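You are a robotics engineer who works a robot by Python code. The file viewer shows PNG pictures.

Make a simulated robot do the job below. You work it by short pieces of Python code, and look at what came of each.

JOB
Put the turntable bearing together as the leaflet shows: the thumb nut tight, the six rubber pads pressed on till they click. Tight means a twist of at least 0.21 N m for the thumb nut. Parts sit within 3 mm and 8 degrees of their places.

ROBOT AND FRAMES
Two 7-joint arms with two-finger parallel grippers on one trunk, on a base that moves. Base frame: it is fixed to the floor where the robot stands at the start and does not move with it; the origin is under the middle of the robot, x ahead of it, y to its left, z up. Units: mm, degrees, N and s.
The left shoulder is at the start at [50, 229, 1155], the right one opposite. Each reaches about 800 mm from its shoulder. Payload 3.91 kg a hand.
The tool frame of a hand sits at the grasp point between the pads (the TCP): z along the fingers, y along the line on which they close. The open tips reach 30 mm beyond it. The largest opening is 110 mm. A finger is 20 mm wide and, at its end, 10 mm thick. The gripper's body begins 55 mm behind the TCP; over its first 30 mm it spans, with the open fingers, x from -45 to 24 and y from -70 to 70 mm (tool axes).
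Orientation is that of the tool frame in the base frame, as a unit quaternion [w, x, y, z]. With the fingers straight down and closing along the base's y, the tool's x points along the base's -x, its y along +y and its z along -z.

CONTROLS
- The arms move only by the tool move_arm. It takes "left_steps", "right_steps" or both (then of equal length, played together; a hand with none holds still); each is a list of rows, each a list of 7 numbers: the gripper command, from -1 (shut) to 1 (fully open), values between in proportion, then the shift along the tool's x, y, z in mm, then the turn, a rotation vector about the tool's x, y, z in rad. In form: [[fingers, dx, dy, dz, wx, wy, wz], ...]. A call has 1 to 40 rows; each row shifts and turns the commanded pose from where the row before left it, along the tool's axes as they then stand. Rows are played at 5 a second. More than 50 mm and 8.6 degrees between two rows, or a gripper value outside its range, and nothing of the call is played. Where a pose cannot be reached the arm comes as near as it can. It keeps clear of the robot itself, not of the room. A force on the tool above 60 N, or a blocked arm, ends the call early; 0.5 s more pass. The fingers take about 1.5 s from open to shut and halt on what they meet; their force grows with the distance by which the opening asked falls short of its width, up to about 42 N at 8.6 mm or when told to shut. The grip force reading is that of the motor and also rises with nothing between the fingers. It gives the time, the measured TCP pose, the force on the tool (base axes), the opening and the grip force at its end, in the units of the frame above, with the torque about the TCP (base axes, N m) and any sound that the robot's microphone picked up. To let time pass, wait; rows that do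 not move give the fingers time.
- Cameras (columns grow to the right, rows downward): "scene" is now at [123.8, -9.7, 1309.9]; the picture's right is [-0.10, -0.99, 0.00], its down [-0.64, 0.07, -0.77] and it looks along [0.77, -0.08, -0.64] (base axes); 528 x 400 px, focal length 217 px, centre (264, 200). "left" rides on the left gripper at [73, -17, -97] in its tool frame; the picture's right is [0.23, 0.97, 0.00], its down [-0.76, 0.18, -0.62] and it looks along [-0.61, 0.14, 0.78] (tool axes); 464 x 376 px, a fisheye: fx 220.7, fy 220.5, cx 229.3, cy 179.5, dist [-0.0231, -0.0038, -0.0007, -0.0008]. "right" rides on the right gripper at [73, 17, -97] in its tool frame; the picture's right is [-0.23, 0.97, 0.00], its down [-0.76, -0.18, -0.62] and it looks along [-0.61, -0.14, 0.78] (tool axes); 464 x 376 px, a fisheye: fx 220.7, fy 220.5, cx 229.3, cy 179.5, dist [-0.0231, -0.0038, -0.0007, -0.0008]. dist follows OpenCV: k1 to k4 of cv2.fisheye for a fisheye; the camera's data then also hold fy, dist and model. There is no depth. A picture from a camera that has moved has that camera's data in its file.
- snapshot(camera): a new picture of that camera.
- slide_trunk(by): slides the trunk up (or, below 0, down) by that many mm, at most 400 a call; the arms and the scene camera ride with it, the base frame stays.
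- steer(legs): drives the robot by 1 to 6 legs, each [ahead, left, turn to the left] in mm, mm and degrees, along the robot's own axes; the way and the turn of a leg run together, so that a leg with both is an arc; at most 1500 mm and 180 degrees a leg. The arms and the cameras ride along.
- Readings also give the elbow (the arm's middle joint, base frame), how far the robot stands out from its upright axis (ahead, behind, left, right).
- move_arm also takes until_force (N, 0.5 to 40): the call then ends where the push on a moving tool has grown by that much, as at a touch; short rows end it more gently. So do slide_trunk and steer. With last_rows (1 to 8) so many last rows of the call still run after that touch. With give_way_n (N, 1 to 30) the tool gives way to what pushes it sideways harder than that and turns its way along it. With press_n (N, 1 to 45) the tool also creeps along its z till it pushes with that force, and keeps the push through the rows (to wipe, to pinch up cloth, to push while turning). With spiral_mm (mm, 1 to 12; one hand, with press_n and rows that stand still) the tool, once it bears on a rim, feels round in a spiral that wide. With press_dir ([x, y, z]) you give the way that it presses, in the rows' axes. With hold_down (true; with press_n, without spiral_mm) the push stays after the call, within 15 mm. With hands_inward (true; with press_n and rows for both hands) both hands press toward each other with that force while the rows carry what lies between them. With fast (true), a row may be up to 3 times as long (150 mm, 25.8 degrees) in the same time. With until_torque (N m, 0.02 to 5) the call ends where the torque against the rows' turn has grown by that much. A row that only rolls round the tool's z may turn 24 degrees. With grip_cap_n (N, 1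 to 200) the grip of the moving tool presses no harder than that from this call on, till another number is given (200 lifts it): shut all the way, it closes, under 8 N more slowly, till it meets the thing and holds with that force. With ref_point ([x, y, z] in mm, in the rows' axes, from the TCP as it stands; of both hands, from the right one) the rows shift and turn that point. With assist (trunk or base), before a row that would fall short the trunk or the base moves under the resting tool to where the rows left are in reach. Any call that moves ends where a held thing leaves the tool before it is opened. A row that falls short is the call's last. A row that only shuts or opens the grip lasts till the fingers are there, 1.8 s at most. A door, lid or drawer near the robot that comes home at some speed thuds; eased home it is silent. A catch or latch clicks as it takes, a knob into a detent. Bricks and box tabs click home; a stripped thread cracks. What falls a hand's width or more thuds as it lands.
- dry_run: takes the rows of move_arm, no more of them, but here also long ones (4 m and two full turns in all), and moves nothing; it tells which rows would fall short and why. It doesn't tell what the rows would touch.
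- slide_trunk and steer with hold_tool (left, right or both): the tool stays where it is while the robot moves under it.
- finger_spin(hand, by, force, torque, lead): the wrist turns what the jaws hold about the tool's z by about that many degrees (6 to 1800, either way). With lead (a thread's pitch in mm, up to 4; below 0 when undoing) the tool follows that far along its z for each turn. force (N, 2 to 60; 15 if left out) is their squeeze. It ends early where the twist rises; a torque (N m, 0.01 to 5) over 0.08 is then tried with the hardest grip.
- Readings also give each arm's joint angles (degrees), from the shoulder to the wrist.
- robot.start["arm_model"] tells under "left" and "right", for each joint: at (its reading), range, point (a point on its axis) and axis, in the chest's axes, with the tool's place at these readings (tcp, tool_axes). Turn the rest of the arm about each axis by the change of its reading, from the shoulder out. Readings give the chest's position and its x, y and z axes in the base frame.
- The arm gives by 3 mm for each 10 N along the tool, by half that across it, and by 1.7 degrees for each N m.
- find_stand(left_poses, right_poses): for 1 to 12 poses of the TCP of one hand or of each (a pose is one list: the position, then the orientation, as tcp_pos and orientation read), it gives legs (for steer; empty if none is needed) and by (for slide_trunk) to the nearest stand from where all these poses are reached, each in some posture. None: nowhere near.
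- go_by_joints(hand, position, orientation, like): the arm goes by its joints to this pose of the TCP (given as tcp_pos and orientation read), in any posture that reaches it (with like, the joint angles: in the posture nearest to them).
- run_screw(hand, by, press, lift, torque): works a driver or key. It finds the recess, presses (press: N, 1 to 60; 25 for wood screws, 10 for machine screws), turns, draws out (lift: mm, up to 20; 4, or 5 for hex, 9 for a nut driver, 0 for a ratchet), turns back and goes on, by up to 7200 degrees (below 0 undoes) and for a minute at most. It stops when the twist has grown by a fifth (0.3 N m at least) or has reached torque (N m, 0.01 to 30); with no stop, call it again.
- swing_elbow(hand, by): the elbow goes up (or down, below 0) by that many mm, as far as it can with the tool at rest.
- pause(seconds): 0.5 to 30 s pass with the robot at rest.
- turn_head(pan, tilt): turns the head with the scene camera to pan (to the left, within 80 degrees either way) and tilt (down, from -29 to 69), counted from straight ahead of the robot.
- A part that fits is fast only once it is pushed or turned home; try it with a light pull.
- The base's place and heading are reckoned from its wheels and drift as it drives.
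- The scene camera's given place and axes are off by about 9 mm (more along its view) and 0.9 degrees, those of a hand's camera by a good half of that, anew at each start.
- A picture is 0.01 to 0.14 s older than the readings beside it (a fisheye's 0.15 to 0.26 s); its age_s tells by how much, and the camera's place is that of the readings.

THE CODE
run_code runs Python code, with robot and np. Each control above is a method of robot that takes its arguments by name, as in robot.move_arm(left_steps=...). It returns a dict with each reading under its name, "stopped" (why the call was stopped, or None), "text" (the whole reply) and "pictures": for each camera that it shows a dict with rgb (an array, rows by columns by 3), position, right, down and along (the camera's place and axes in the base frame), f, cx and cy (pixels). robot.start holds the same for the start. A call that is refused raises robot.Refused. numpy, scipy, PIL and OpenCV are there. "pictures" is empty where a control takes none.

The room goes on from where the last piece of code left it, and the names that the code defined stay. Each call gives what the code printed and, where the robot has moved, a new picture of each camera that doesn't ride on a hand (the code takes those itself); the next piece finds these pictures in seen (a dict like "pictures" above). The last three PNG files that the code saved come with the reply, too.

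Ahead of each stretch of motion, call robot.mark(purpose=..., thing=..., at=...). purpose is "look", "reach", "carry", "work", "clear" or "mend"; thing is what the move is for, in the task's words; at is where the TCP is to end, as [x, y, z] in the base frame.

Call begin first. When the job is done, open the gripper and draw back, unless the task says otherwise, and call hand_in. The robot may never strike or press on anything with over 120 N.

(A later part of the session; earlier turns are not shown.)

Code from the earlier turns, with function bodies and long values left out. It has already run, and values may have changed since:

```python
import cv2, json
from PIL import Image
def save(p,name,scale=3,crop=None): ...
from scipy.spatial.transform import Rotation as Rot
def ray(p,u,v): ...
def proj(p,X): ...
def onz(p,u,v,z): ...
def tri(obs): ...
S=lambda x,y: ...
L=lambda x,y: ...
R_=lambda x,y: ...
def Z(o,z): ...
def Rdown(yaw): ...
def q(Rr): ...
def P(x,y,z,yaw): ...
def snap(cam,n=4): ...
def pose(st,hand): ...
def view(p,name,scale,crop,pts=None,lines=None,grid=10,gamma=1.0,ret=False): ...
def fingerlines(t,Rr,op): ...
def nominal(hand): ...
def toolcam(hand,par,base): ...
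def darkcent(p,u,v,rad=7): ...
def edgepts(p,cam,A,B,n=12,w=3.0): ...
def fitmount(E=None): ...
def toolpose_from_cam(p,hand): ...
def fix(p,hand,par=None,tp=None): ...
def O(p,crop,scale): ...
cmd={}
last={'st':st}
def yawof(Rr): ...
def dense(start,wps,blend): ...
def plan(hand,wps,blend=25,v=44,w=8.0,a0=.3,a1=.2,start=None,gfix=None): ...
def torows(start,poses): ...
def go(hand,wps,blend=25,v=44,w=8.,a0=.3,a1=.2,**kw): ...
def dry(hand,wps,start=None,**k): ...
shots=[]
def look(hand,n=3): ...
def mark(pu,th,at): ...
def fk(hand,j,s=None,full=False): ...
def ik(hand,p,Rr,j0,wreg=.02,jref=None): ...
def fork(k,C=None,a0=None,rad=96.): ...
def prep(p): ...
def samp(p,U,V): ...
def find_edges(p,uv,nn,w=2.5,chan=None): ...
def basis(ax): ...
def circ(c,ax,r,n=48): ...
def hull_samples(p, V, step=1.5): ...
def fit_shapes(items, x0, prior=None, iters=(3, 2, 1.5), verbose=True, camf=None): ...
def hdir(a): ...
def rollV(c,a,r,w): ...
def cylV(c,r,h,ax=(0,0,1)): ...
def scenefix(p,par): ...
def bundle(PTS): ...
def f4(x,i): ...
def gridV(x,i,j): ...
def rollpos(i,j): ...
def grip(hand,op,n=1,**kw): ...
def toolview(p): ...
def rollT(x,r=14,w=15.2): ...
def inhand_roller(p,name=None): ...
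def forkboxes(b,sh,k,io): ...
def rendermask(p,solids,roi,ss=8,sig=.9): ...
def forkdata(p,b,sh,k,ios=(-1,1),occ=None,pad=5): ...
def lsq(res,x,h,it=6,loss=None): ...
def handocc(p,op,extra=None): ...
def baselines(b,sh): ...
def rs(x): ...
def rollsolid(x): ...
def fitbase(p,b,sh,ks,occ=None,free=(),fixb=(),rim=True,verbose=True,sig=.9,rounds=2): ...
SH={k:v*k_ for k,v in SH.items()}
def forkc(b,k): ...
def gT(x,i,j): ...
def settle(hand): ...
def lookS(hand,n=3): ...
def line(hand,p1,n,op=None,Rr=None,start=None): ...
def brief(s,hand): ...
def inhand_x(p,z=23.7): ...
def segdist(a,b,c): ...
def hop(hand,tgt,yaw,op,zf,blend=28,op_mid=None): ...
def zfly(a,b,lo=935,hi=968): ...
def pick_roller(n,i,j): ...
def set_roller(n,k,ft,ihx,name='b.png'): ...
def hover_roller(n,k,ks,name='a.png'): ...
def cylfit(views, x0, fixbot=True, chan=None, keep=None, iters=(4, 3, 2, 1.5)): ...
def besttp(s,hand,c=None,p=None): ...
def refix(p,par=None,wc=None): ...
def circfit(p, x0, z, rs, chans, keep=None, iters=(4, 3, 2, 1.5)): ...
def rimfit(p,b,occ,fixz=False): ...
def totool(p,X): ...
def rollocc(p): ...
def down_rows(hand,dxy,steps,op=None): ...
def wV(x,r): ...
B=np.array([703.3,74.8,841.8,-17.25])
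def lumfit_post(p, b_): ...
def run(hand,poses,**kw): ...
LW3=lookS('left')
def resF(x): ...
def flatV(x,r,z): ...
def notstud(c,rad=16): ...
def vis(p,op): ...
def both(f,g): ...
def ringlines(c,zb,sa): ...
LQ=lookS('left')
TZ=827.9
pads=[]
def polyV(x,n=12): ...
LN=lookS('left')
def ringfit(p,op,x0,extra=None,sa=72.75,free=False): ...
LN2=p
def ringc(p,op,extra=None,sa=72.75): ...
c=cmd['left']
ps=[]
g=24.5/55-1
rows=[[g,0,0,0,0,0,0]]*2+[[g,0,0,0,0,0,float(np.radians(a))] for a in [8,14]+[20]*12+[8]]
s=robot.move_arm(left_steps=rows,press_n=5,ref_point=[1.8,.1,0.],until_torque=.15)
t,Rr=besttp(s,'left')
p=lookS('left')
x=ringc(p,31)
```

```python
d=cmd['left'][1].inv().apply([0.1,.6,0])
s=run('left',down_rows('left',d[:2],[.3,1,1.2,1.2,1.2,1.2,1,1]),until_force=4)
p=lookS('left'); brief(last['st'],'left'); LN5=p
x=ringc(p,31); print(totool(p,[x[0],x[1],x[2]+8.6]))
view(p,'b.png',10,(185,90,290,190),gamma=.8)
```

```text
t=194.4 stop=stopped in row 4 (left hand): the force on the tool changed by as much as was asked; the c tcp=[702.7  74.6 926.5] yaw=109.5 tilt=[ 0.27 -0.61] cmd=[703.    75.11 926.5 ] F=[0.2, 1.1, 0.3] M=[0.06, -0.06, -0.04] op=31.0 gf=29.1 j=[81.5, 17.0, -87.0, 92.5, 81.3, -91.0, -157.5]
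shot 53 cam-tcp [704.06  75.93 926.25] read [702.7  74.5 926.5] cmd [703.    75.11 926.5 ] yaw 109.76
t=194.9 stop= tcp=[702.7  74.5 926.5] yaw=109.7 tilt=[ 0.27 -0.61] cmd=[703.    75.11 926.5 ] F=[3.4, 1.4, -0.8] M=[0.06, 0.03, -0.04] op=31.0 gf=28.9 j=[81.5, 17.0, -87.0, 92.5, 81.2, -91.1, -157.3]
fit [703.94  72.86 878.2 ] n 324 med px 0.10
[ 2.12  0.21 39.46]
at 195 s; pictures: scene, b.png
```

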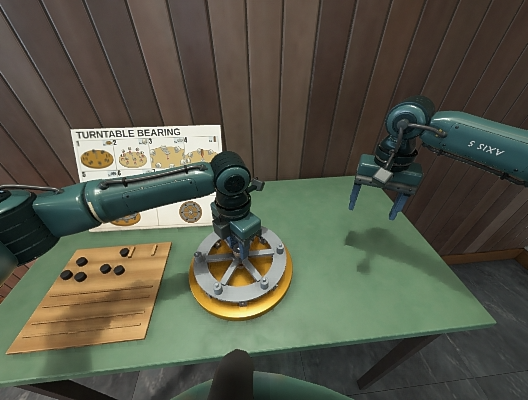

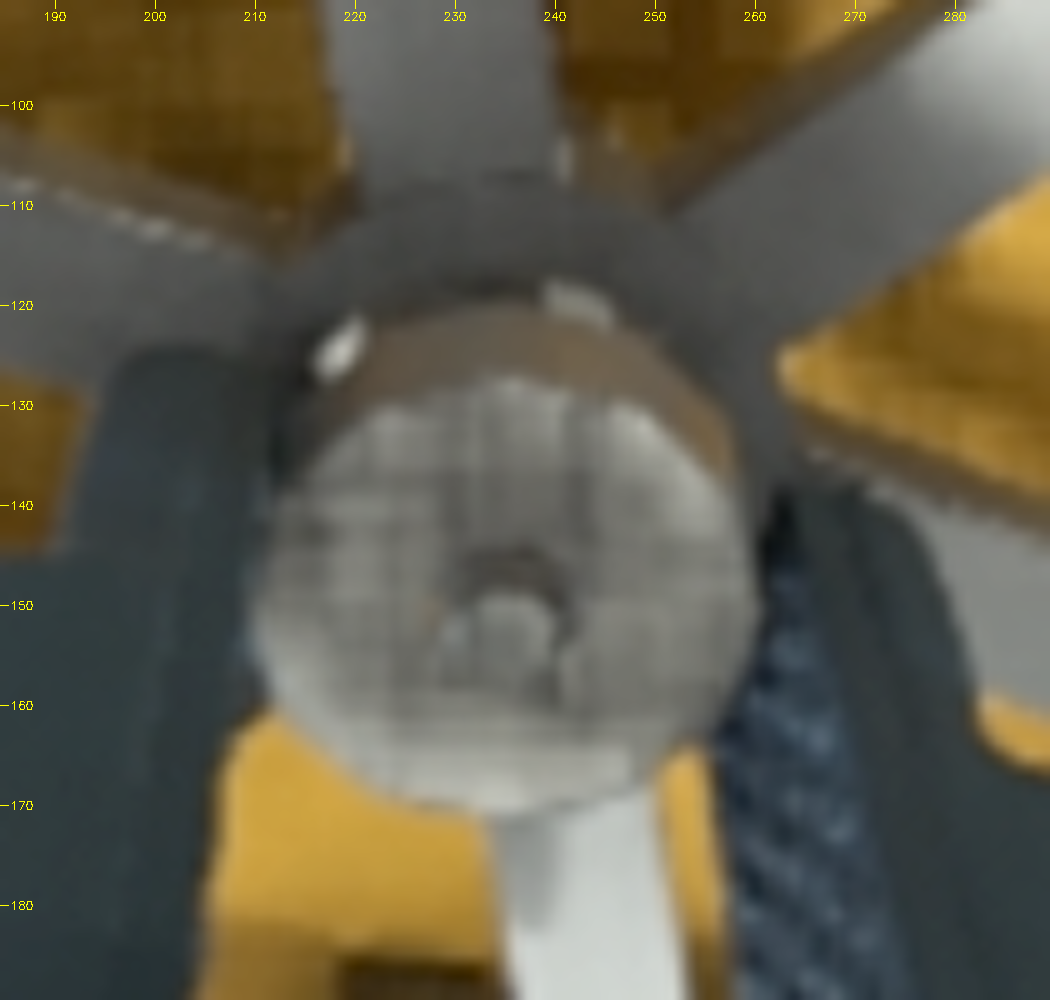

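```python
PC=np.array([703.3,73.8])
mark('work','thumb nut',np.r_[PC,920.5])
c=cmd['left']; y0=yawof(c[1]); ps=[[c[0],c[1],40.],[np.r_[PC,926.2],Rdown(y0+6),40.]]
for a in np.cumsum([14]+[23]*9+[12])+6: ps.append([np.r_[PC,926.2],Rdown(y0+a),40.])
s=run('left',ps)
s=robot.finger_spin(hand='left',by=720,force=15,torque=.32,lead=1.25); last['st']=s; print(s['text'].split('head pan')[1])
t,Rr=besttp(s,'left'); cmd['left']=[t,Rdown(yawof(Rr)),s['left_opening']]; brief(s,'left')
p=lookS('left'); LN6=p
x=ringc(p,39); print(totool(p,[x[0],x[1],x[2]+8.6]))
view(p,'b.png',10,(185,90,290,190),gamma=.8)
```

```text
t=198.1 stop= tcp=[702.1  72.9 925.5] yaw=-10.9 tilt=[ 0.42 -0.39] cmd=[703.3  73.8 926.2] F=[-0.8, 0.5, -0.4] M=[0.02, -0.01, 0.0] op=40.0 gf=0.0 j=[71.3, 15.0, -74.7, 91.9, 71.7, -100.8, 79.6]
, tilt: [-5.8, 39.7]
fingers rolled: 720.0
strokes: 5
t=238.9 stop= tcp=[705.1  75.2 922.5] yaw=168.5 tilt=[-0.51 -0.52] cmd=[704.98  74.93 922.39] F=[-0.6, 0.4, 1.3] M=[-0.01, 0.02, 0.01] op=46.6 gf=0.1 j=[70.2, 15.5, -73.6, 92.5, 70.5, -100.6, -101.5]
    ['fingers rolled: 720.0', 'strokes: 5']
shot 54 cam-tcp [704.24  75.33 922.67] read [705.1  75.2 922.5] cmd [704.98  74.93 922.39] yaw 168.53
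fit [704.79  74.27 876.62] n 305 med px 0.10
[-0.33  0.48 37.2 ]
at 239 s; pictures: scene, b.png
```

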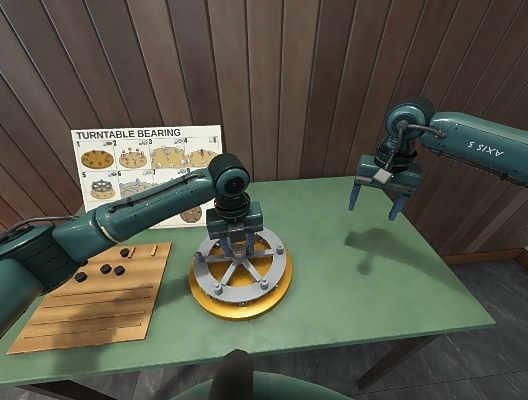

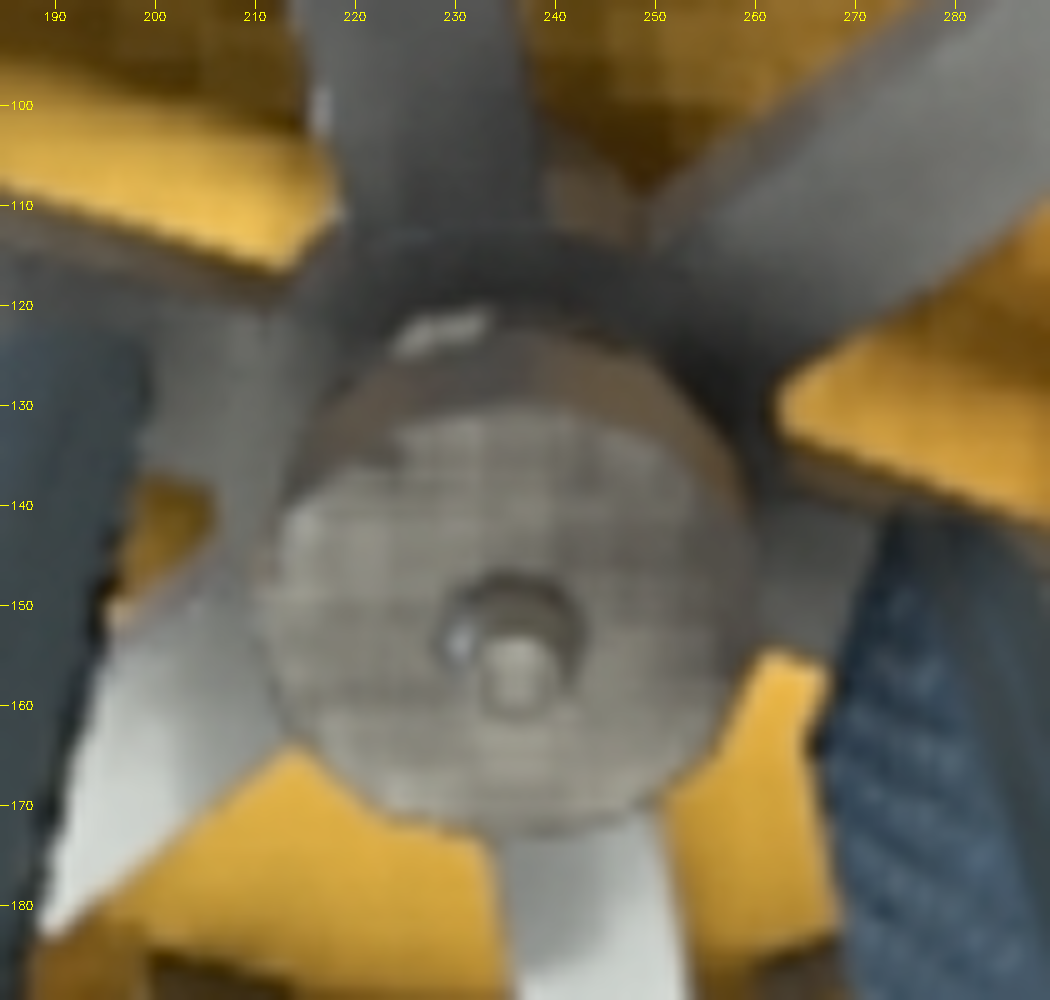

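```python
s=robot.finger_spin(hand='left',by=1440,force=15,torque=.32,lead=1.25); last['st']=s; print(s['text'].split('head pan')[1])
t,Rr=besttp(s,'left'); cmd['left']=[t,Rdown(yawof(Rr)),s['left_opening']]; brief(s,'left'); print(s['stopped'])
p=lookS('left'); LN7=p
x=ringc(p,46); print(totool(p,[x[0],x[1],x[2]+8.6]))
view(p,'b.png',10,(185,90,290,190),gamma=.8); view(p,'c.png',3,(20,0,460,240),lines=ringlines(x,875.9,72.75)+baselines(B,SH)[:1],grid=20)
```

```text
, tilt: [-5.8, 39.7]
fingers rolled: 734.0
strokes: 6
stopped: the twist at the wrist rose to the torque asked for
t=297.5 stop=the twist at the wrist rose to the torque asked for tcp=[705.2  73.6 919.8] yaw=-149.4 tilt=[-0.24 -0.42] cmd=[705.1   73.7  919.64] F=[-0.8, 0.3, -1.1] M=[0.0, -0.01, 0.03] op=45.7 gf=0.1 j=[64.2, 13.3, -66.4, 92.1, 64.0, -106.2, -62.1]
    ['fingers rolled: 734.0', 'strokes: 6', 'stopped: the twist at the wrist rose to the torque asked for']
the twist at the wrist rose to the torque asked for
shot 55 cam-tcp [704.35  75.44 920.83] read [705.2  73.7 919.8] cmd [705.1   73.7  919.64] yaw -149.40
fit [704.55  74.17 876.81] n 286 med px 0.10
[-0.42 -0.66 34.35]
at 298 s; pictures: scene, b.png, c.png
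```

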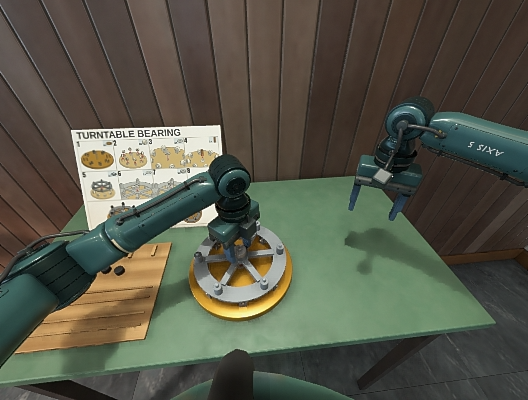

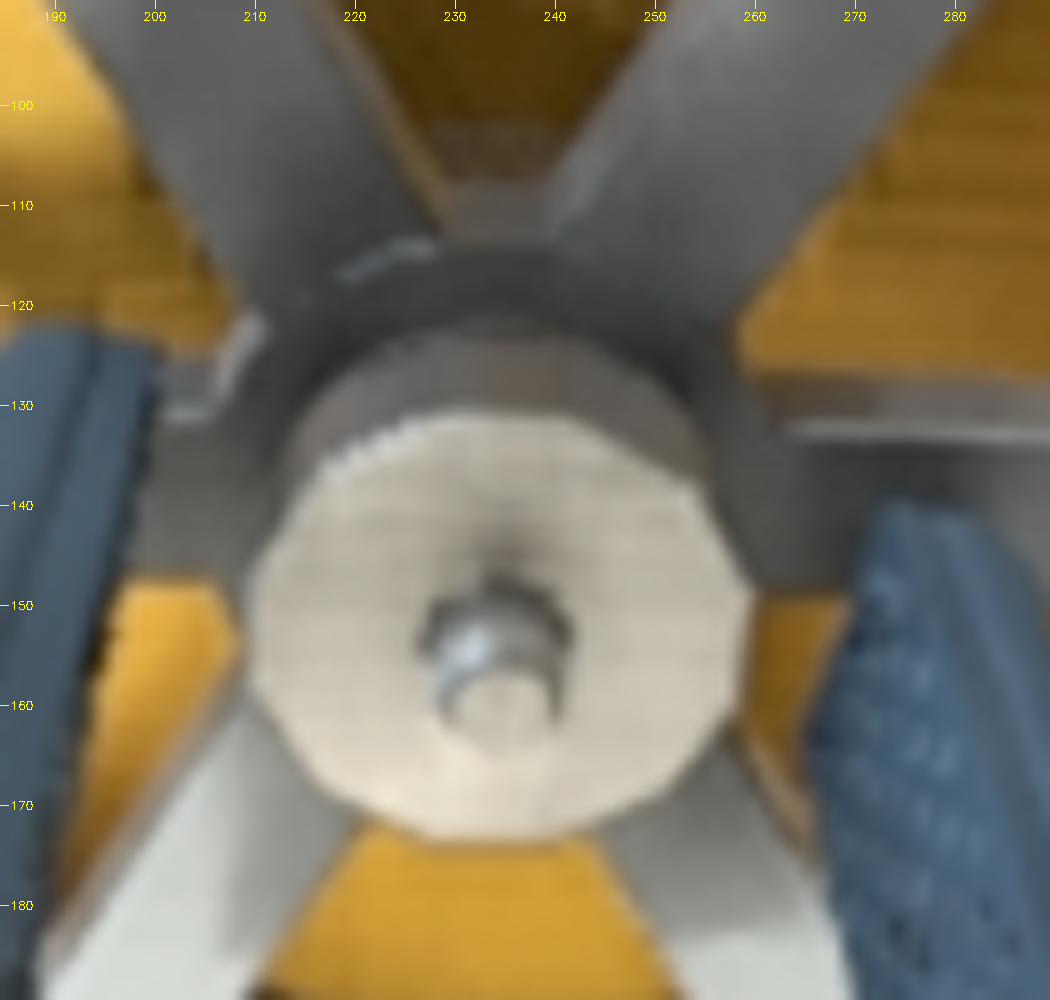

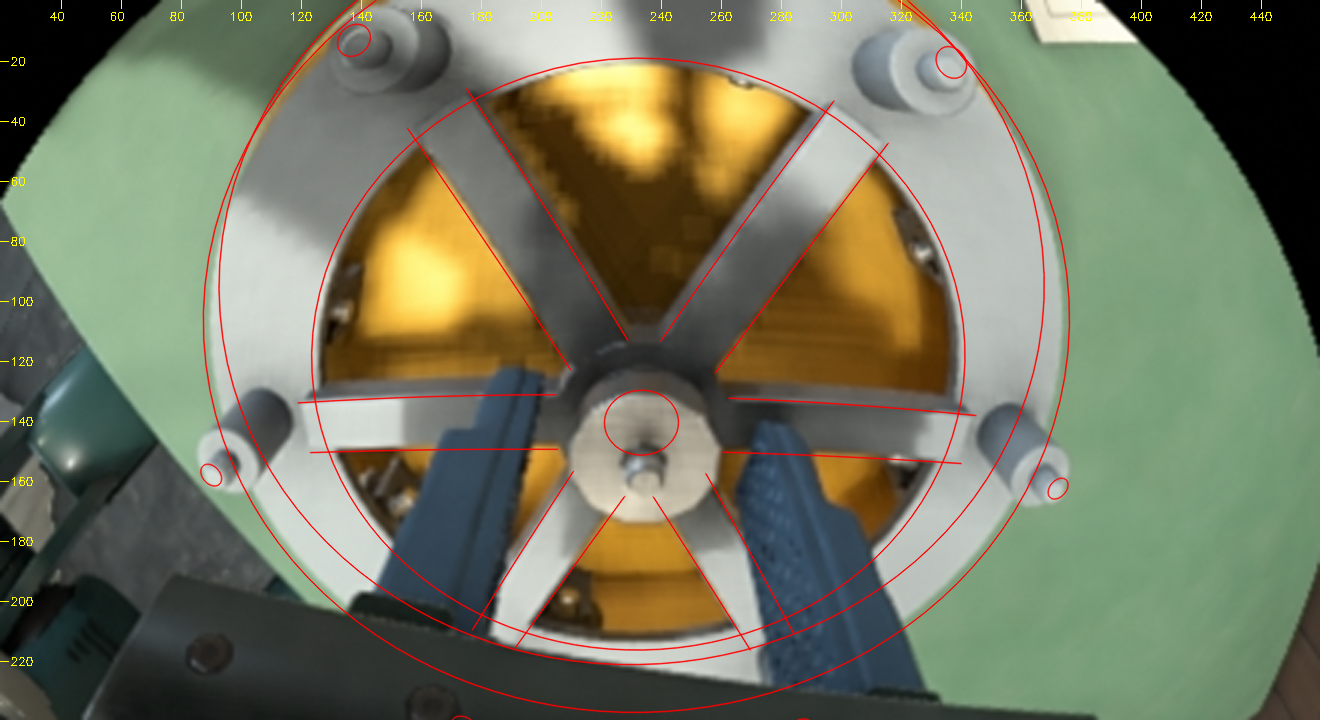

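```python
cw=toolview(LN7)
cs=[(259.6,148.6),(253.6,138),(242,131),(228,131),(217,136.5),(210,148),(210,159),(217,169),(228,173.6),(241,173.5),(251,169),(258,160)]
Xs=np.array([onz(cw,u,v,20.3) for u,v in cs]); cc=Xs.mean(0); ang=np.degrees(np.arctan2(Xs[:,1]-cc[1],Xs[:,0]-cc[0]))
ph=np.degrees(np.angle(np.exp(1j*np.radians(ang*12)).mean()))/12; print(cc,np.linalg.norm(Xs-cc,axis=1).mean(),ph)
# flats have normals at ph+15+30k ; tool y is at 90
rot=(ph+15+15)%30-15; print('roll needed',rot)
mark('work','thumb nut',cmd['left'][0])
c=cmd['left']; R1=c[1]*Rot.from_rotvec([0,0,np.radians(rot)]); p1=c[0]+c[1].apply([(cc[0]-.5)*.6,(cc[1]+.2)*.6,0])
s=run('left',[[p1,R1,40.],[p1,R1,40.],[p1,R1,20.]])
M0=np.array(robot.pause(seconds=.5)['left_moment']); print('M0',M0)
g=20/55-1
s=robot.move_arm(left_steps=[[g,0,0,0,0,0,float(np.radians(.5))]]*16,until_torque=.26); last['st']=s; brief(s,'left'); print(s['stopped'])
s=robot.pause(seconds=.5); last['st']=s; brief(s,'left'); print('turned',yawof(R1)-yawof(pose(s,'left')[1]))
```

```text
[-1.03  0.1  20.3 ] 15.809924456298583 2.2903562947950844
roll needed -12.709643705204911
t=299.2 stop= tcp=[703.1  74.8 921.4] yaw=-136.8 tilt=[-0.09 -0.4 ] cmd=[704.41  73.08 919.64] F=[-1.2, 0.5, 0.4] M=[-0.03, -0.04, -0.03] op=29.6 gf=41.5 j=[68.2, 14.7, -71.5, 92.1, 68.4, -102.5, -47.6]
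M0 [-0.03  0.06 -0.05]
t=303.3 stop=stopped in row 15 (left hand): the torque grew by the amount asked; the commanded pose is  tcp=[702.9  74.8 920.1] yaw=-143.6 tilt=[-0.33 -0.11] cmd=[704.41  73.08 919.64] F=[-0.4, -1.0, -0.2] M=[-0.07, -0.12, 0.0] op=28.7 gf=37.6 j=[68.6, 14.8, -71.9, 92.0, 69.1, -102.0, -54.3]
stopped in row 15 (left hand): the torque grew by the amount asked; the commanded pose is now the measured one
t=303.9 stop= tcp=[702.9  74.8 920.1] yaw=-143.6 tilt=[-0.29 -0.22] cmd=[704.41  73.08 919.64] F=[0.1, 1.7, 0.3] M=[-0.08, 0.21, -0.01] op=28.7 gf=38.1 j=[68.6, 14.8, -71.9, 92.0, 69.1, -102.0, -54.3]
turned 6.91918887996826
at 304 s; pictures: scene
```

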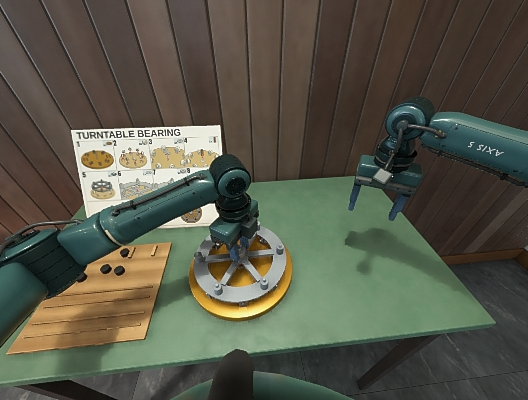

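```python
t,Rr=besttp(last['st'],'left'); cmd['left']=[t,Rr,20.]
LN8=refix(look('left'))
def nutphase(p,ph0):
    cw=toolview(p)
    x=fit_shapes([(cw,lambda x:polyV([x[0],x[1],20.3,x[2],x[3]]),None,lambda uv,X:np.abs(X[:,1])<13)],[-.5,0,15.8,ph0],iters=(3,2,1.5))
    V=polyV([x[0],x[1],20.3,x[2],x[3]]); a=p['R'].apply(V[0]-V.mean(0)); print('world phase',np.degrees(np.arctan2(a[1],a[0]))%30)
    return view(cw,'',10,(195,110,275,185),gamma=.8,lines=[np.vstack([V,V[:1]])],ret=True)
Image.fromarray(np.hstack([nutphase(LN7,2.3),nutphase(LN8,13)])).save('a.png')
x=ringc(LN8,29); view(LN8,'c.png',3,(20,0,460,240),lines=ringlines(x,875.9,72.75)+baselines(np.r_[x[:2],841.8,-17.25],SH),grid=20)
```

```text
shot 56 cam-tcp [703.63  73.92 920.82] read [702.9  74.8 920.1] cmd [703.18  74.44 920.02] yaw -143.56
fit [-0.94 -0.25 15.71  2.51] n 64 med px 0.12
world phase 28.07027195273964
fit [ 0.74 -0.36 15.61  9.04] n 66 med px 0.25
world phase 27.353764844570307
fit [703.71  75.29 876.73] n 324 med px 0.11
at 304 s; pictures: a.png, c.png
```

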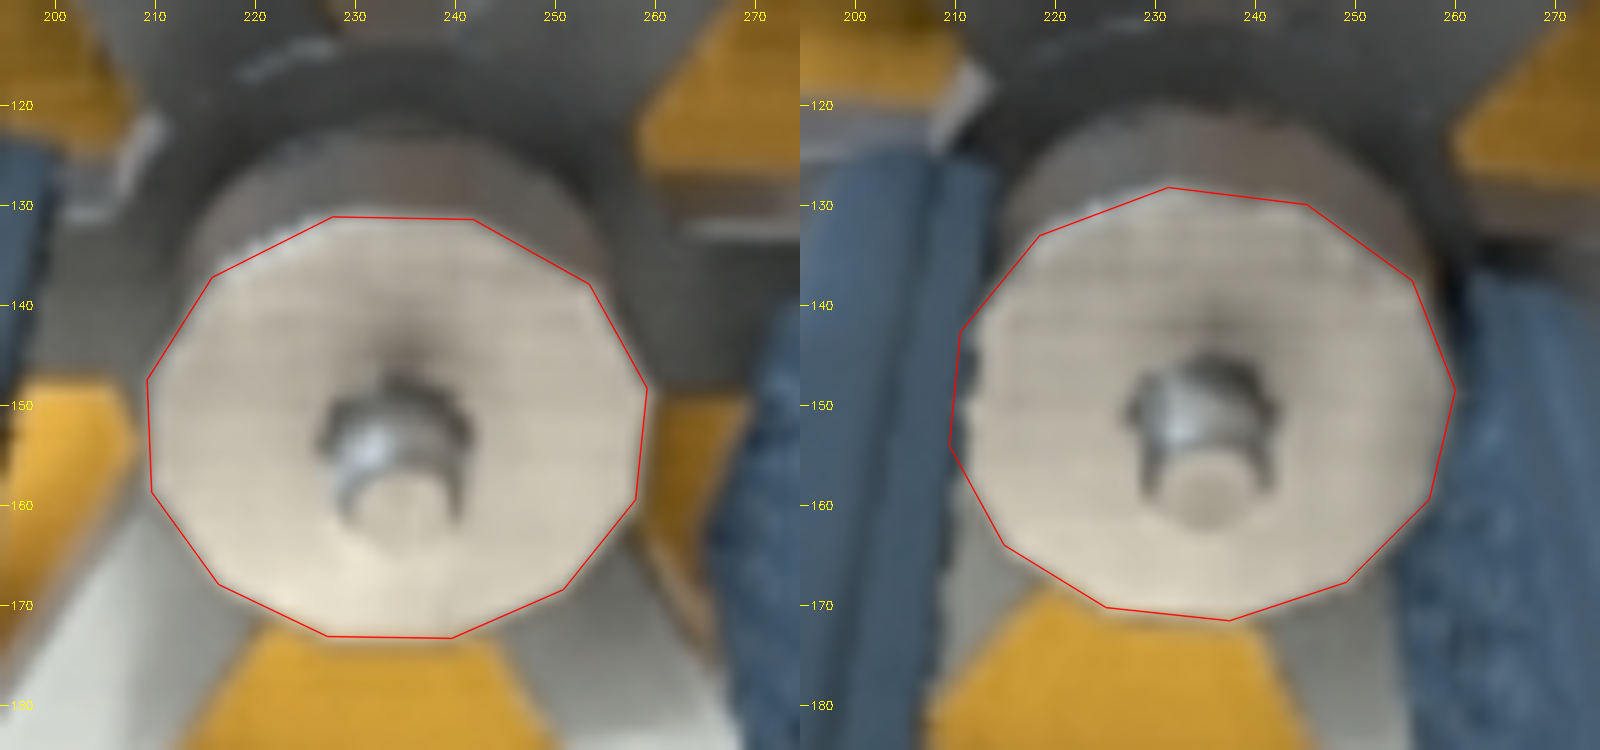

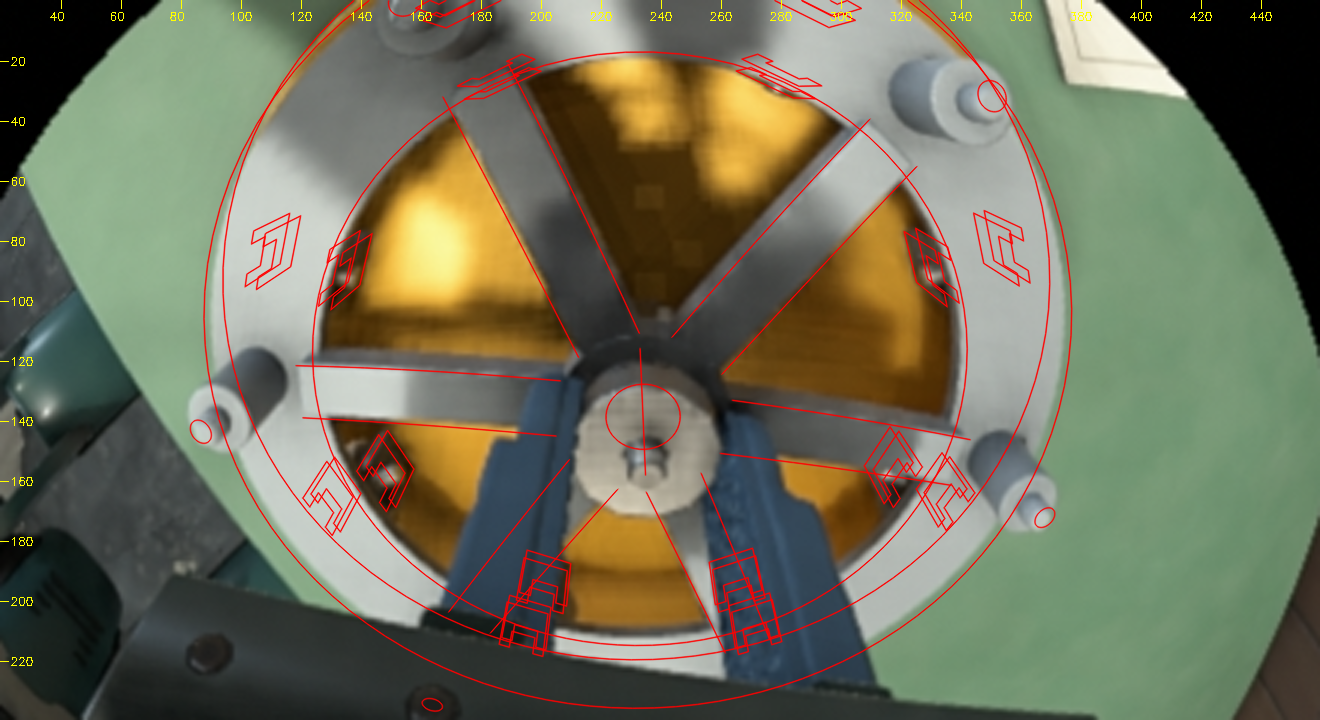

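```python
mark('clear','thumb nut',cmd['left'][0]); c=cmd['left']; 
run('left',[[c[0],c[1],42.]])
LN9=lookS('left')
RG=dict(Rs=97.,rb=9.,zb=18.5,rp=3.5,zp=26.,Ro=111.06,Ri=78.95,sw=7.,sz=6.)   # heights over the rim's top
def studc(g,m,R=None): return np.array(g[:3])+hdir(g[3]+60*m)*(R or RG)['Rs']
def studlines(g,R=None):
    R=R or RG; Ls=[circ(g[:3],[0,0,1],R['Ro'],96),circ(g[:3],[0,0,1],R['Ri'],96)]
    for m in range(6):
        c=studc(g,m,R); a=g[3]+60*m
        Ls+=[circ(c+[0,0,z],[0,0,1],r_,24) for z,r_ in ((0,R['rb']),(R['zb'],R['rb']),(R['zp'],R['rp']))]
        for sg in (-1,1): Ls.append([np.array(g[:3])+[0,0,R['sz']]+hdir(a)*r_+hdir(a+90)*R['sw']*sg for r_ in np.linspace(21,80,8)])
    return Ls
x=ringc(LN9,42); g0=np.r_[x,72.75]
ims=[]
for m in range(6):
    uv=proj(LN9,studc(g0,m)+[0,0,13])
    if 22<uv[1]<200 and 30<uv[0]<430:
        u,v=uv.round().astype(int); ims.append(view(LN9,'',10,(u-27,v-22,u+27,v+23),lines=studlines(g0),ret=True)); ims.append(view(LN9,'',10,(u-27,v-22,u+27,v+23),ret=True))
Image.fromarray(np.vstack([np.hstack(ims[::2]),np.hstack(ims[1::2])])).save('a.png')
print('rail',[totool(LW3,onz(LW3,u,v,834))-totool(LW3,np.r_[pads[2],834]) for u,v in ((250,83.5),(302,100))])
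```

```text
t=304.4 stop= tcp=[702.9  74.7 920.2] yaw=-143.7 tilt=[-0.33 -0.11] cmd=[703.18  74.44 920.02] F=[0.3, -0.6, -0.2] M=[0.0, -0.02, 0.02] op=41.9 gf=0.1 j=[68.6, 14.8, -71.9, 92.0, 69.1, -102.0, -54.3]
shot 57 cam-tcp [703.68  74.   920.86] read [702.9  74.8 920.1] cmd [703.18  74.44 920.02] yaw -143.56
fit [703.66  75.24 876.75] n 300 med px 0.11
rail [array([-12.17, -14.9 ,  -0.03]), array([-12.91,  18.69,  -0.06])]
at 305 s; pictures: scene, a.png
```

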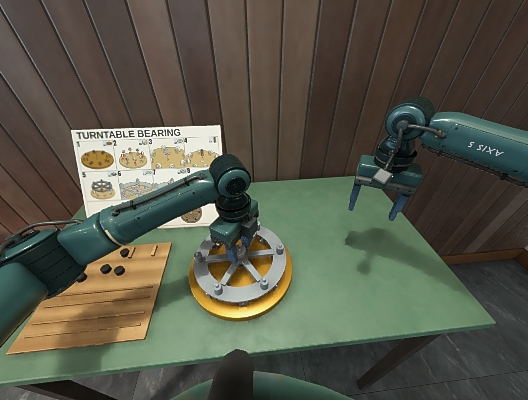

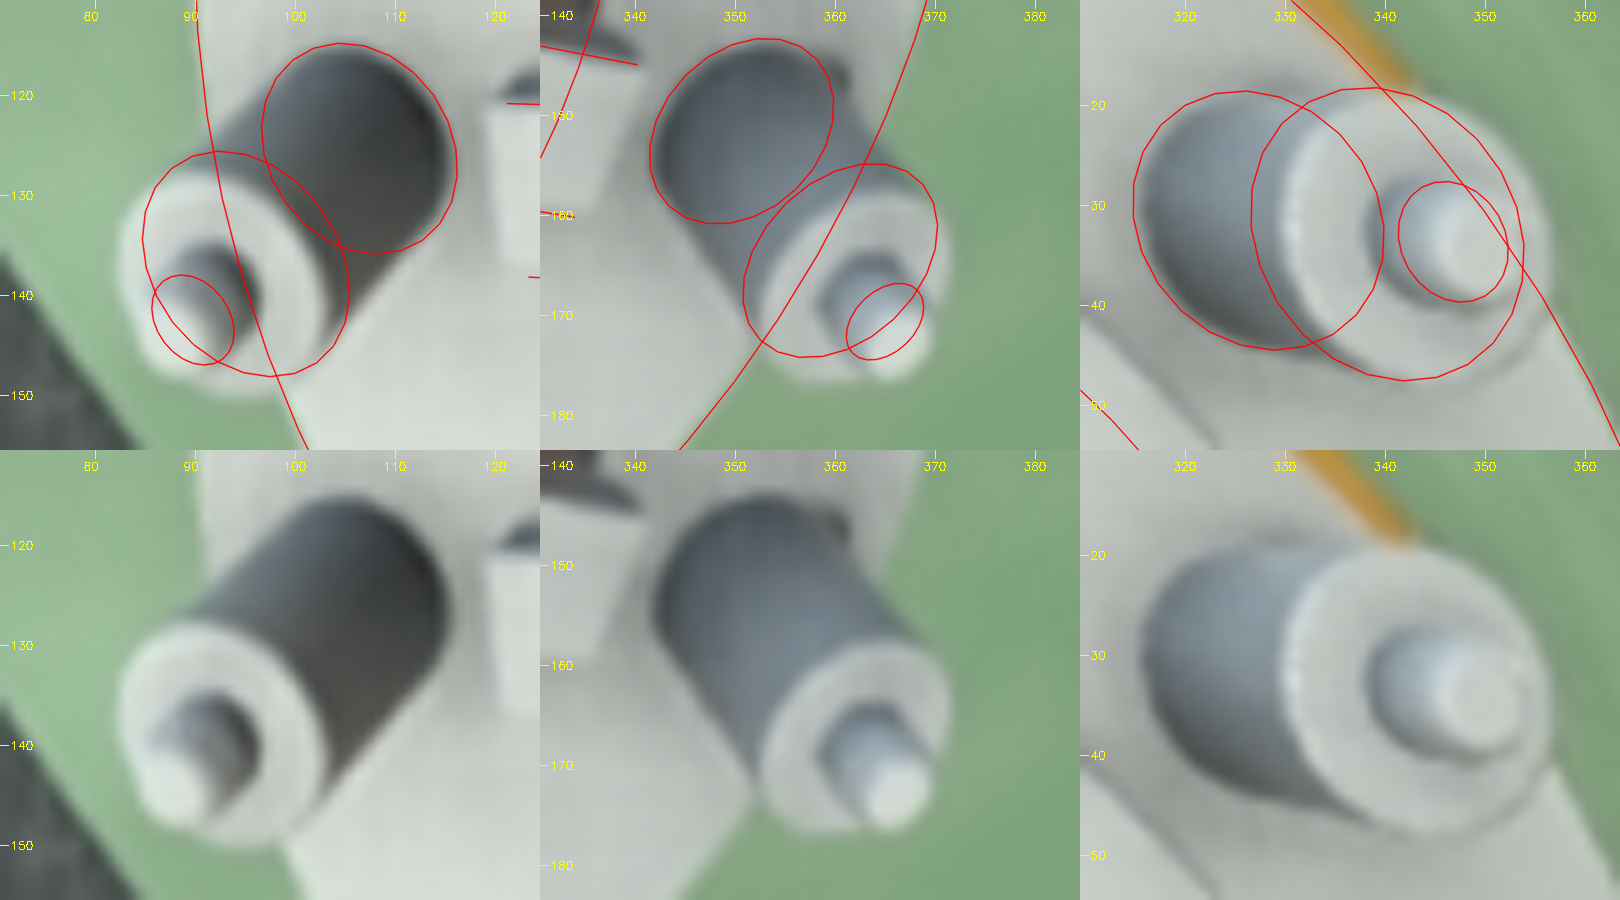

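```python
def ringitems(p,op,gf,Rf,g0,extra=None,studs=range(6),padded=(),pins=False):
    oc=cv2.dilate(handocc(p,op,extra).astype(np.uint8),np.ones((5,5)))
    v_=lambda uv,X:(oc[np.clip(uv[:,1].round().astype(int),0,375),np.clip(uv[:,0].round().astype(int),0,463)]==0)&(np.hypot(uv[:,0]-229.3,uv[:,1]-179.5)<230)&(uv[:,1]>3)
    so=rendermask(p,[cylV(studc(g0,m)+[0,0,36 if m in padded else 31],12 if m in padded else 10,36 if m in padded else 31) for m in range(6)],(0,0,464,376),ss=2,sig=1.5)>.05
    nso=lambda uv,X:~so[np.clip(uv[:,1].round().astype(int),0,375),np.clip(uv[:,0].round().astype(int),0,463)]
    ns=lambda uv,X:np.abs((np.degrees(np.arctan2(X[:,1]-g0[1],X[:,0]-g0[0]))-g0[3]+30)%60-30)>9
    far=lambda uv,X:((X[:,:2]-g0[:2])*(X[:,:2]-p['position'][:2])).sum(1)>800
    near=lambda uv,X:((X[:,:2]-g0[:2])*(X[:,:2]-p['position'][:2])).sum(1)<-300
    it=[(p,lambda x:circ(gf(x)[:3],[0,0,1],RG['Ro'],120)[:-1],None,both(both(v_,nso),far)),
        (p,lambda x:circ(gf(x)[:3]+[0,0,.2],[0,0,1],RG['Ri'],120)[:-1],(0,0,1),both(both(v_,nso),both(ns,lambda uv,X:far(uv,X)|near(uv,X))))]
    for m in studs:
        uv=proj(p,studc(g0,m)+[0,0,10])
        if not(0<uv[1]<235 and 20<uv[0]<445): continue
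        kb=(lambda uv,X:X[:,2]<g0[2]+9) if m in padded else (lambda uv,X:X[:,2]<g0[2]+RG['zb']-3)
        it.append((p,lambda x,m=m:cylV(studc(gf(x),m,Rf(x))+[0,0,Rf(x)['zb']],Rf(x)['rb'],Rf(x)['zb']),None,both(v_,kb)))
        if m not in padded:
            nearside=lambda uv,X,m=m:((X[:,:2]-studc(g0,m)[:2])*(p['position'][:2]-studc(g0,m)[:2])).sum(1)>0
            it.append((p,lambda x,m=m:circ(studc(gf(x),m,Rf(x))+[0,0,Rf(x)['zb']],[0,0,1],Rf(x)['rb'])[:-1],(-.6,-.6,-.6),both(v_,nearside)))
            if pins:
                it.append((p,lambda x,m=m:circ(studc(gf(x),m,Rf(x))+[0,0,Rf(x)['zb']],[0,0,1],Rf(x)['rp'])[:-1],(.6,.6,.6),both(v_,nearside)))
    return it
RG.update(zb=22.,Rs=97.5,rb=8.7,rp=4.)
Rf=lambda x:dict(RG,Rs=x[0],rb=x[1],zb=x[2],rp=x[3])
vs=[(LN9,42),(LN,31),(LQ,25.5)]; x0=[97.5,8.7,22,4.]; it=[]
for i,(p,op) in enumerate(vs):
    g_=np.r_[ringc(p,op),72.75]; x0+=list(g_); it+=ringitems(p,op,lambda x,i=i:x[4+4*i:8+4*i],Rf,g_,pins=True)
xx=fit_shapes(it,x0,iters=(3,2,1.5,1.5)); RG=Rf(xx); G=xx[4:8].copy()
for m,uv in ((0,None),):
    pass
for uv in ((87.3,144.2),(365.6,172.7),(349.8,34.3)):
    best=min(((np.linalg.norm(proj(LN9,studc(G,m)+[0,0,z])-uv),m,z) for m in range(6) for z in np.arange(24,36,.1))); print(best)
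```

```text
fit [703.66  75.24 876.75] n 300 med px 0.11
fit [702.94  72.66 877.52] n 322 med px 0.10
fit [702.4   74.98 878.09] n 290 med px 0.10
fit [ 96.98   8.57  21.51   3.56 703.65  75.25 876.77  72.63 702.96  72.72
 877.54  72.58 702.39  75.05 878.09  72.64] n 2025 med px 0.10
(np.float64(0.4523809345335603), 1, np.float64(28.90000000000007))
(np.float64(0.455652164246815), 4, np.float64(27.800000000000054))
(np.float64(0.04343719937463836), 5, np.float64(29.00000000000007))
at 305 s; pictures: none, as the robot has not moved
```

```python
G=np.array([703.3,74.5,877.5,72.62]); RG['zp']=28.8; padded=[]
yP=-108.4
def pick_pad(n,c,yaw=-108.4,dx=0.):
    tgt=np.r_[c,860.]+Rdown(yaw).apply([dx,0,0]); mark('reach',f'rubber pad {n}',tgt)
    ps=hop('left',tgt,yaw,33,958); ps.append([ps[-1][0],ps[-1][1],33.]); ps.append([ps[-1][0],ps[-1][1],12.])
    s=run('left',ps); assert not s['stopped'] and 18<s['left_opening']<23.5
    return besttp(s,'left',cmd['left'])[0][2]-TZ
def padV(x,zb): return cylV([x[0],x[1],zb-12.5],x[2],-12.5)
def hover_pad(n,m,zb,name='a.png'):
    tgt=studc(G,m); tgt[2]=G[2]+RG['zp']+zb+5; mark('carry',f'rubber pad {n}',np.r_[tgt[:2],G[2]+RG['zb']+zb])
    s=run('left',hop('left',tgt,yP,12,960,blend=30)); assert not s['stopped']
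    return measure_pad(m,zb,name)
def measure_pad(m,zb,name='a.png'):
    p=lookS('left'); cw=toolview(p)
    xp=fit_shapes([(cw,lambda x:padV(x,zb),(.6,.6,.6),lambda uv,X:np.abs(X[:,1])<9)],[0,0,10.8],prior=lambda x:[x[1]/.3,(x[2]-10.8)/.2],iters=(5,3,2,1.5))
    ex=[cylV([xp[0],0,zb-13],11.3,-13.5)]; g=G.copy()
    for w in ((4,3),(2,1.5)):
        g=fit_shapes(ringitems(p,21,lambda x:x,lambda x:RG,g,ex,padded=padded),g,iters=w,verbose=w[0]==2)
    pin=totool(p,studc(g,m)+[0,0,RG['zp']]); print('pin in tool',pin,'pad',xp,'bottom',zb)
    V=padV(xp,zb); a=view(p,'',3,(20,0,460,240),lines=studlines(g),grid=20,ret=True)
    b=view(p,'',7,(200,90,272,193),gamma=.6,lines=studlines(g)[2+5*m:5+5*m]+[p['t']+p['R'].apply(V[:48]),p['t']+p['R'].apply(V[48:])],ret=True)
    Image.fromarray(np.hstack([a,b[:720]])).save(name)
    return pin,xp,g
zb=pick_pad(1,pads[0]); pin,xp,g=hover_pad(1,0,zb)
```

```text
t=308.6 stop= tcp=[818.5 362.6 860.2] yaw=-108.1 tilt=[-0.03 -0.16] cmd=[818.53 361.77 860.  ] F=[0.3, 1.0, 0.6] M=[0.0, 0.01, -0.01] op=21.0 gf=35.7 j=[59.4, 57.1, -68.4, 94.5, 73.6, -86.5, -55.6]
t=311.1 stop= tcp=[733.2 165.2 941.7] yaw=-108.1 tilt=[-0.03 -0.16] cmd=[732.27 167.05 943.62] F=[-0.3, 0.1, -0.7] M=[0.0, -0.01, 0.03] op=21.0 gf=35.2 j=[73.8, 32.2, -74.5, 101.9, 77.8, -99.1, -23.4]
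shot 58 cam-tcp [733.56 166.49 943.92] read [733.2 165.1 942. ] cmd [732.27 167.05 943.62] yaw -108.00
fit [-0.51 -0.17 10.77] n 39 med px 0.10
fit [702.57  75.62 877.5   72.61] n 172 med px 0.11
pin in tool [ 1.93 -2.26 36.25] pad [-0.51 -0.17 10.77] bottom 32.32306240220282
at 312 s; pictures: scene, a.png
```

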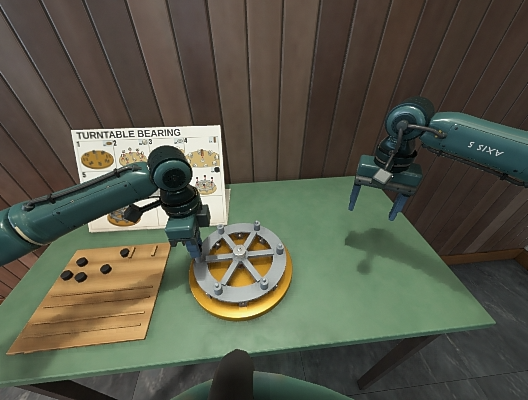

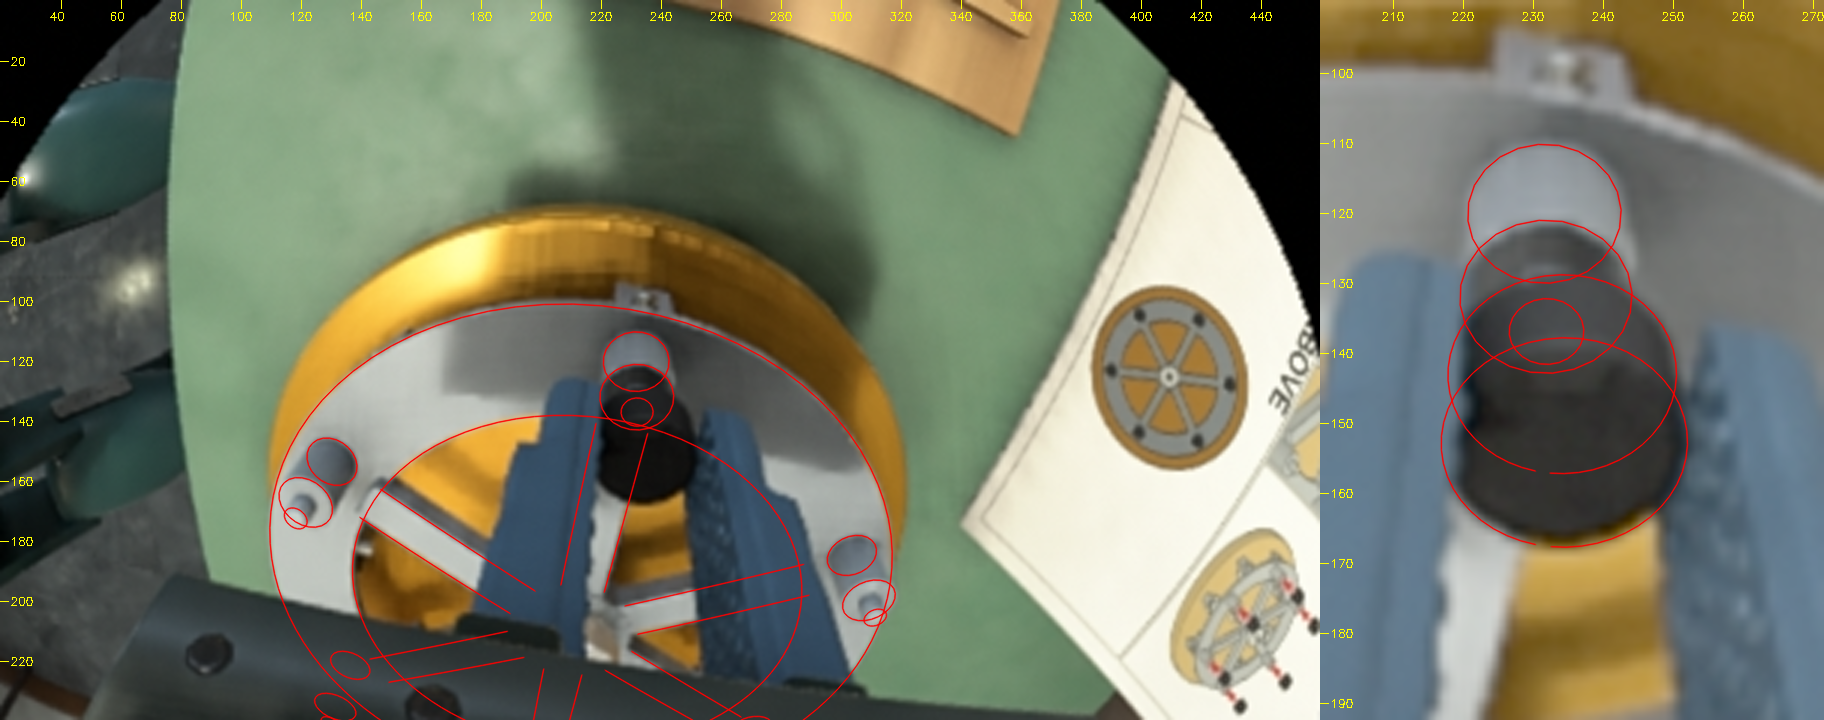

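```python
def corr(pin,xp,k=.6):
    p=shots[-1]; p=refix(p); e=p['R'].inv().apply(p['t']-cmd['left'][0])[:2]*1.15
    off=pin[:2]-np.array([xp[0],xp[1]*.5]); print('off',off,'e',e); return off+k*e
d=corr(pin,xp)
s=run('left',down_rows('left',d,[1,1.5,1.2,1.2,1.2,1.2,1.2,1.2]),until_force=3)
pin,xp,g=measure_pad(0,zb); brief(last['st'],'left')
```

```text
off [ 2.43 -2.18] e [-1.26  1.37]
t=313.5 stop= tcp=[731.6 168.6 934. ] yaw=-108.1 tilt=[-0.09 -0.07] cmd=[731.52 169.07 933.92] F=[-0.1, -1.1, 0.1] M=[0.0, 0.01, -0.01] op=21.0 gf=35.6 j=[72.9, 32.7, -74.9, 102.5, 77.0, -98.3, -23.5]
shot 59 cam-tcp [733.59 168.27 934.61] read [731.6 168.6 933.9] cmd [731.52 169.07 933.92] yaw -108.01
fit [-0.51 -0.17 10.79] n 44 med px 0.10
fit [702.65  76.02 877.36  72.73] n 155 med px 0.11
pin in tool [ 0.02 -0.42 27.94] pad [-0.51 -0.17 10.79] bottom 32.32306240220282
t=314.0 stop= tcp=[731.6 168.6 933.9] yaw=-108.1 tilt=[-0.09 -0.07] cmd=[731.52 169.07 933.92] F=[0.6, -0.6, -0.1] M=[0.0, -0.04, 0.0] op=21.0 gf=35.7 j=[72.9, 32.7, -74.9, 102.5, 77.0, -98.3, -23.5]
at 314 s; pictures: scene, a.png
```

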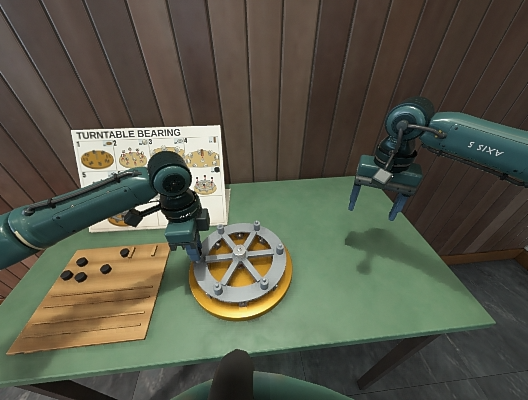

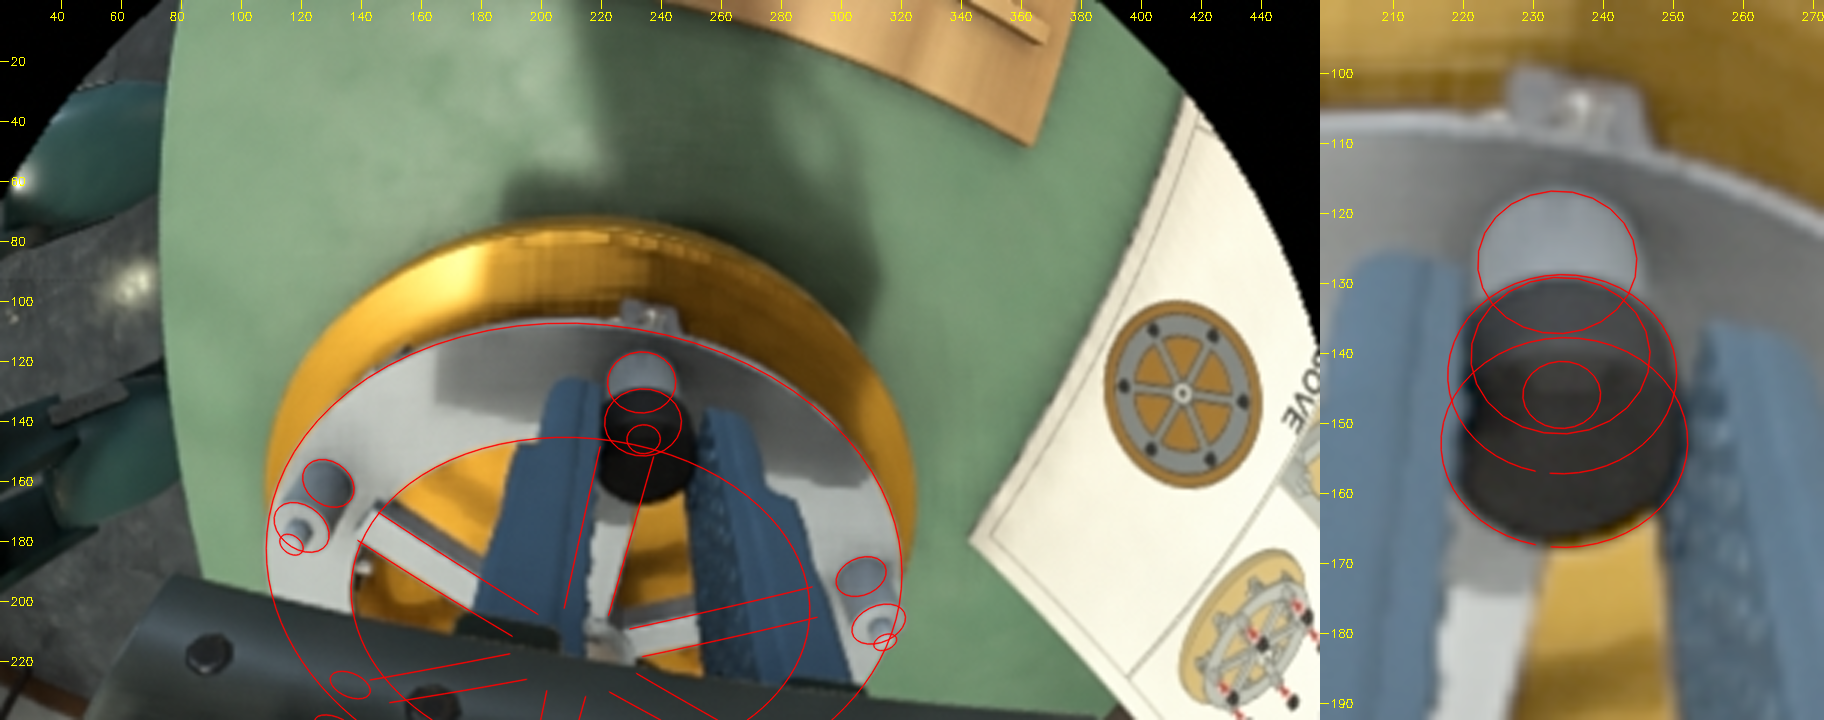

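```python
mark('work','rubber pad 1',cmd['left'][0]-[0,0,3])
s=run('left',down_rows('left',[.2,-.1],[1.2]*10),until_force=25); print(s['text'].split('head pan')[1]); print([k for k in s.keys()])
pin,xp,g=measure_pad(0,zb); brief(last['st'],'left')
```

```text
t=316.2 stop= tcp=[731.1 167.6 930.5] yaw=-108.1 tilt=[-0.12 -0.23] cmd=[731.48 169.3  921.92] F=[0.3, 2.5, 16.9] M=[0.03, 0.15, -0.05] op=21.0 gf=35.9 j=[72.3, 32.7, -75.1, 102.2, 76.5, -97.9, -23.7]
    ['heard: snap']
, tilt: [-5.8, 39.7]
heard: snap
['stopped', 'text', 'time', 'left_tcp_pos', 'left_orientation', 'left_force', 'left_moment', 'left_opening', 'left_finger_force', 'left_joint angles', 'left_elbow', 'right_tcp_pos', 'right_orientation', 'right_force', 'right_moment', 'right_opening', 'right_finger_force', 'right_joint angles', 'right_elbow', "left joints allow a turn about the tool's z of", 'trunk travel left (down, up)', 'robot x, y, heading', 'stands out', 'chest position', 'chest axes', 'head pan, tilt', 'heard', 'pictures']
shot 60 cam-tcp [732.34 168.57 929.23] read [731.1 167.6 930.5] cmd [731.48 169.3  921.92] yaw -108.14
fit [-0.51 -0.19 10.79] n 44 med px 0.10
fit [702.77  75.66 876.13  73.19] n 160 med px 0.12
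pin in tool [ 0.26 -0.82 24.38] pad [-0.51 -0.19 10.79] bottom 32.32306240220282
t=316.7 stop= tcp=[731.1 167.6 930.5] yaw=-108.1 tilt=[-0.12 -0.23] cmd=[731.48 169.3  921.92] F=[-0.5, 2.1, 16.8] M=[0.06, 0.12, -0.01] op=21.0 gf=35.7 j=[72.4, 32.7, -75.0, 102.2, 76.5, -97.9, -23.7]
at 317 s; pictures: scene, a.png
```

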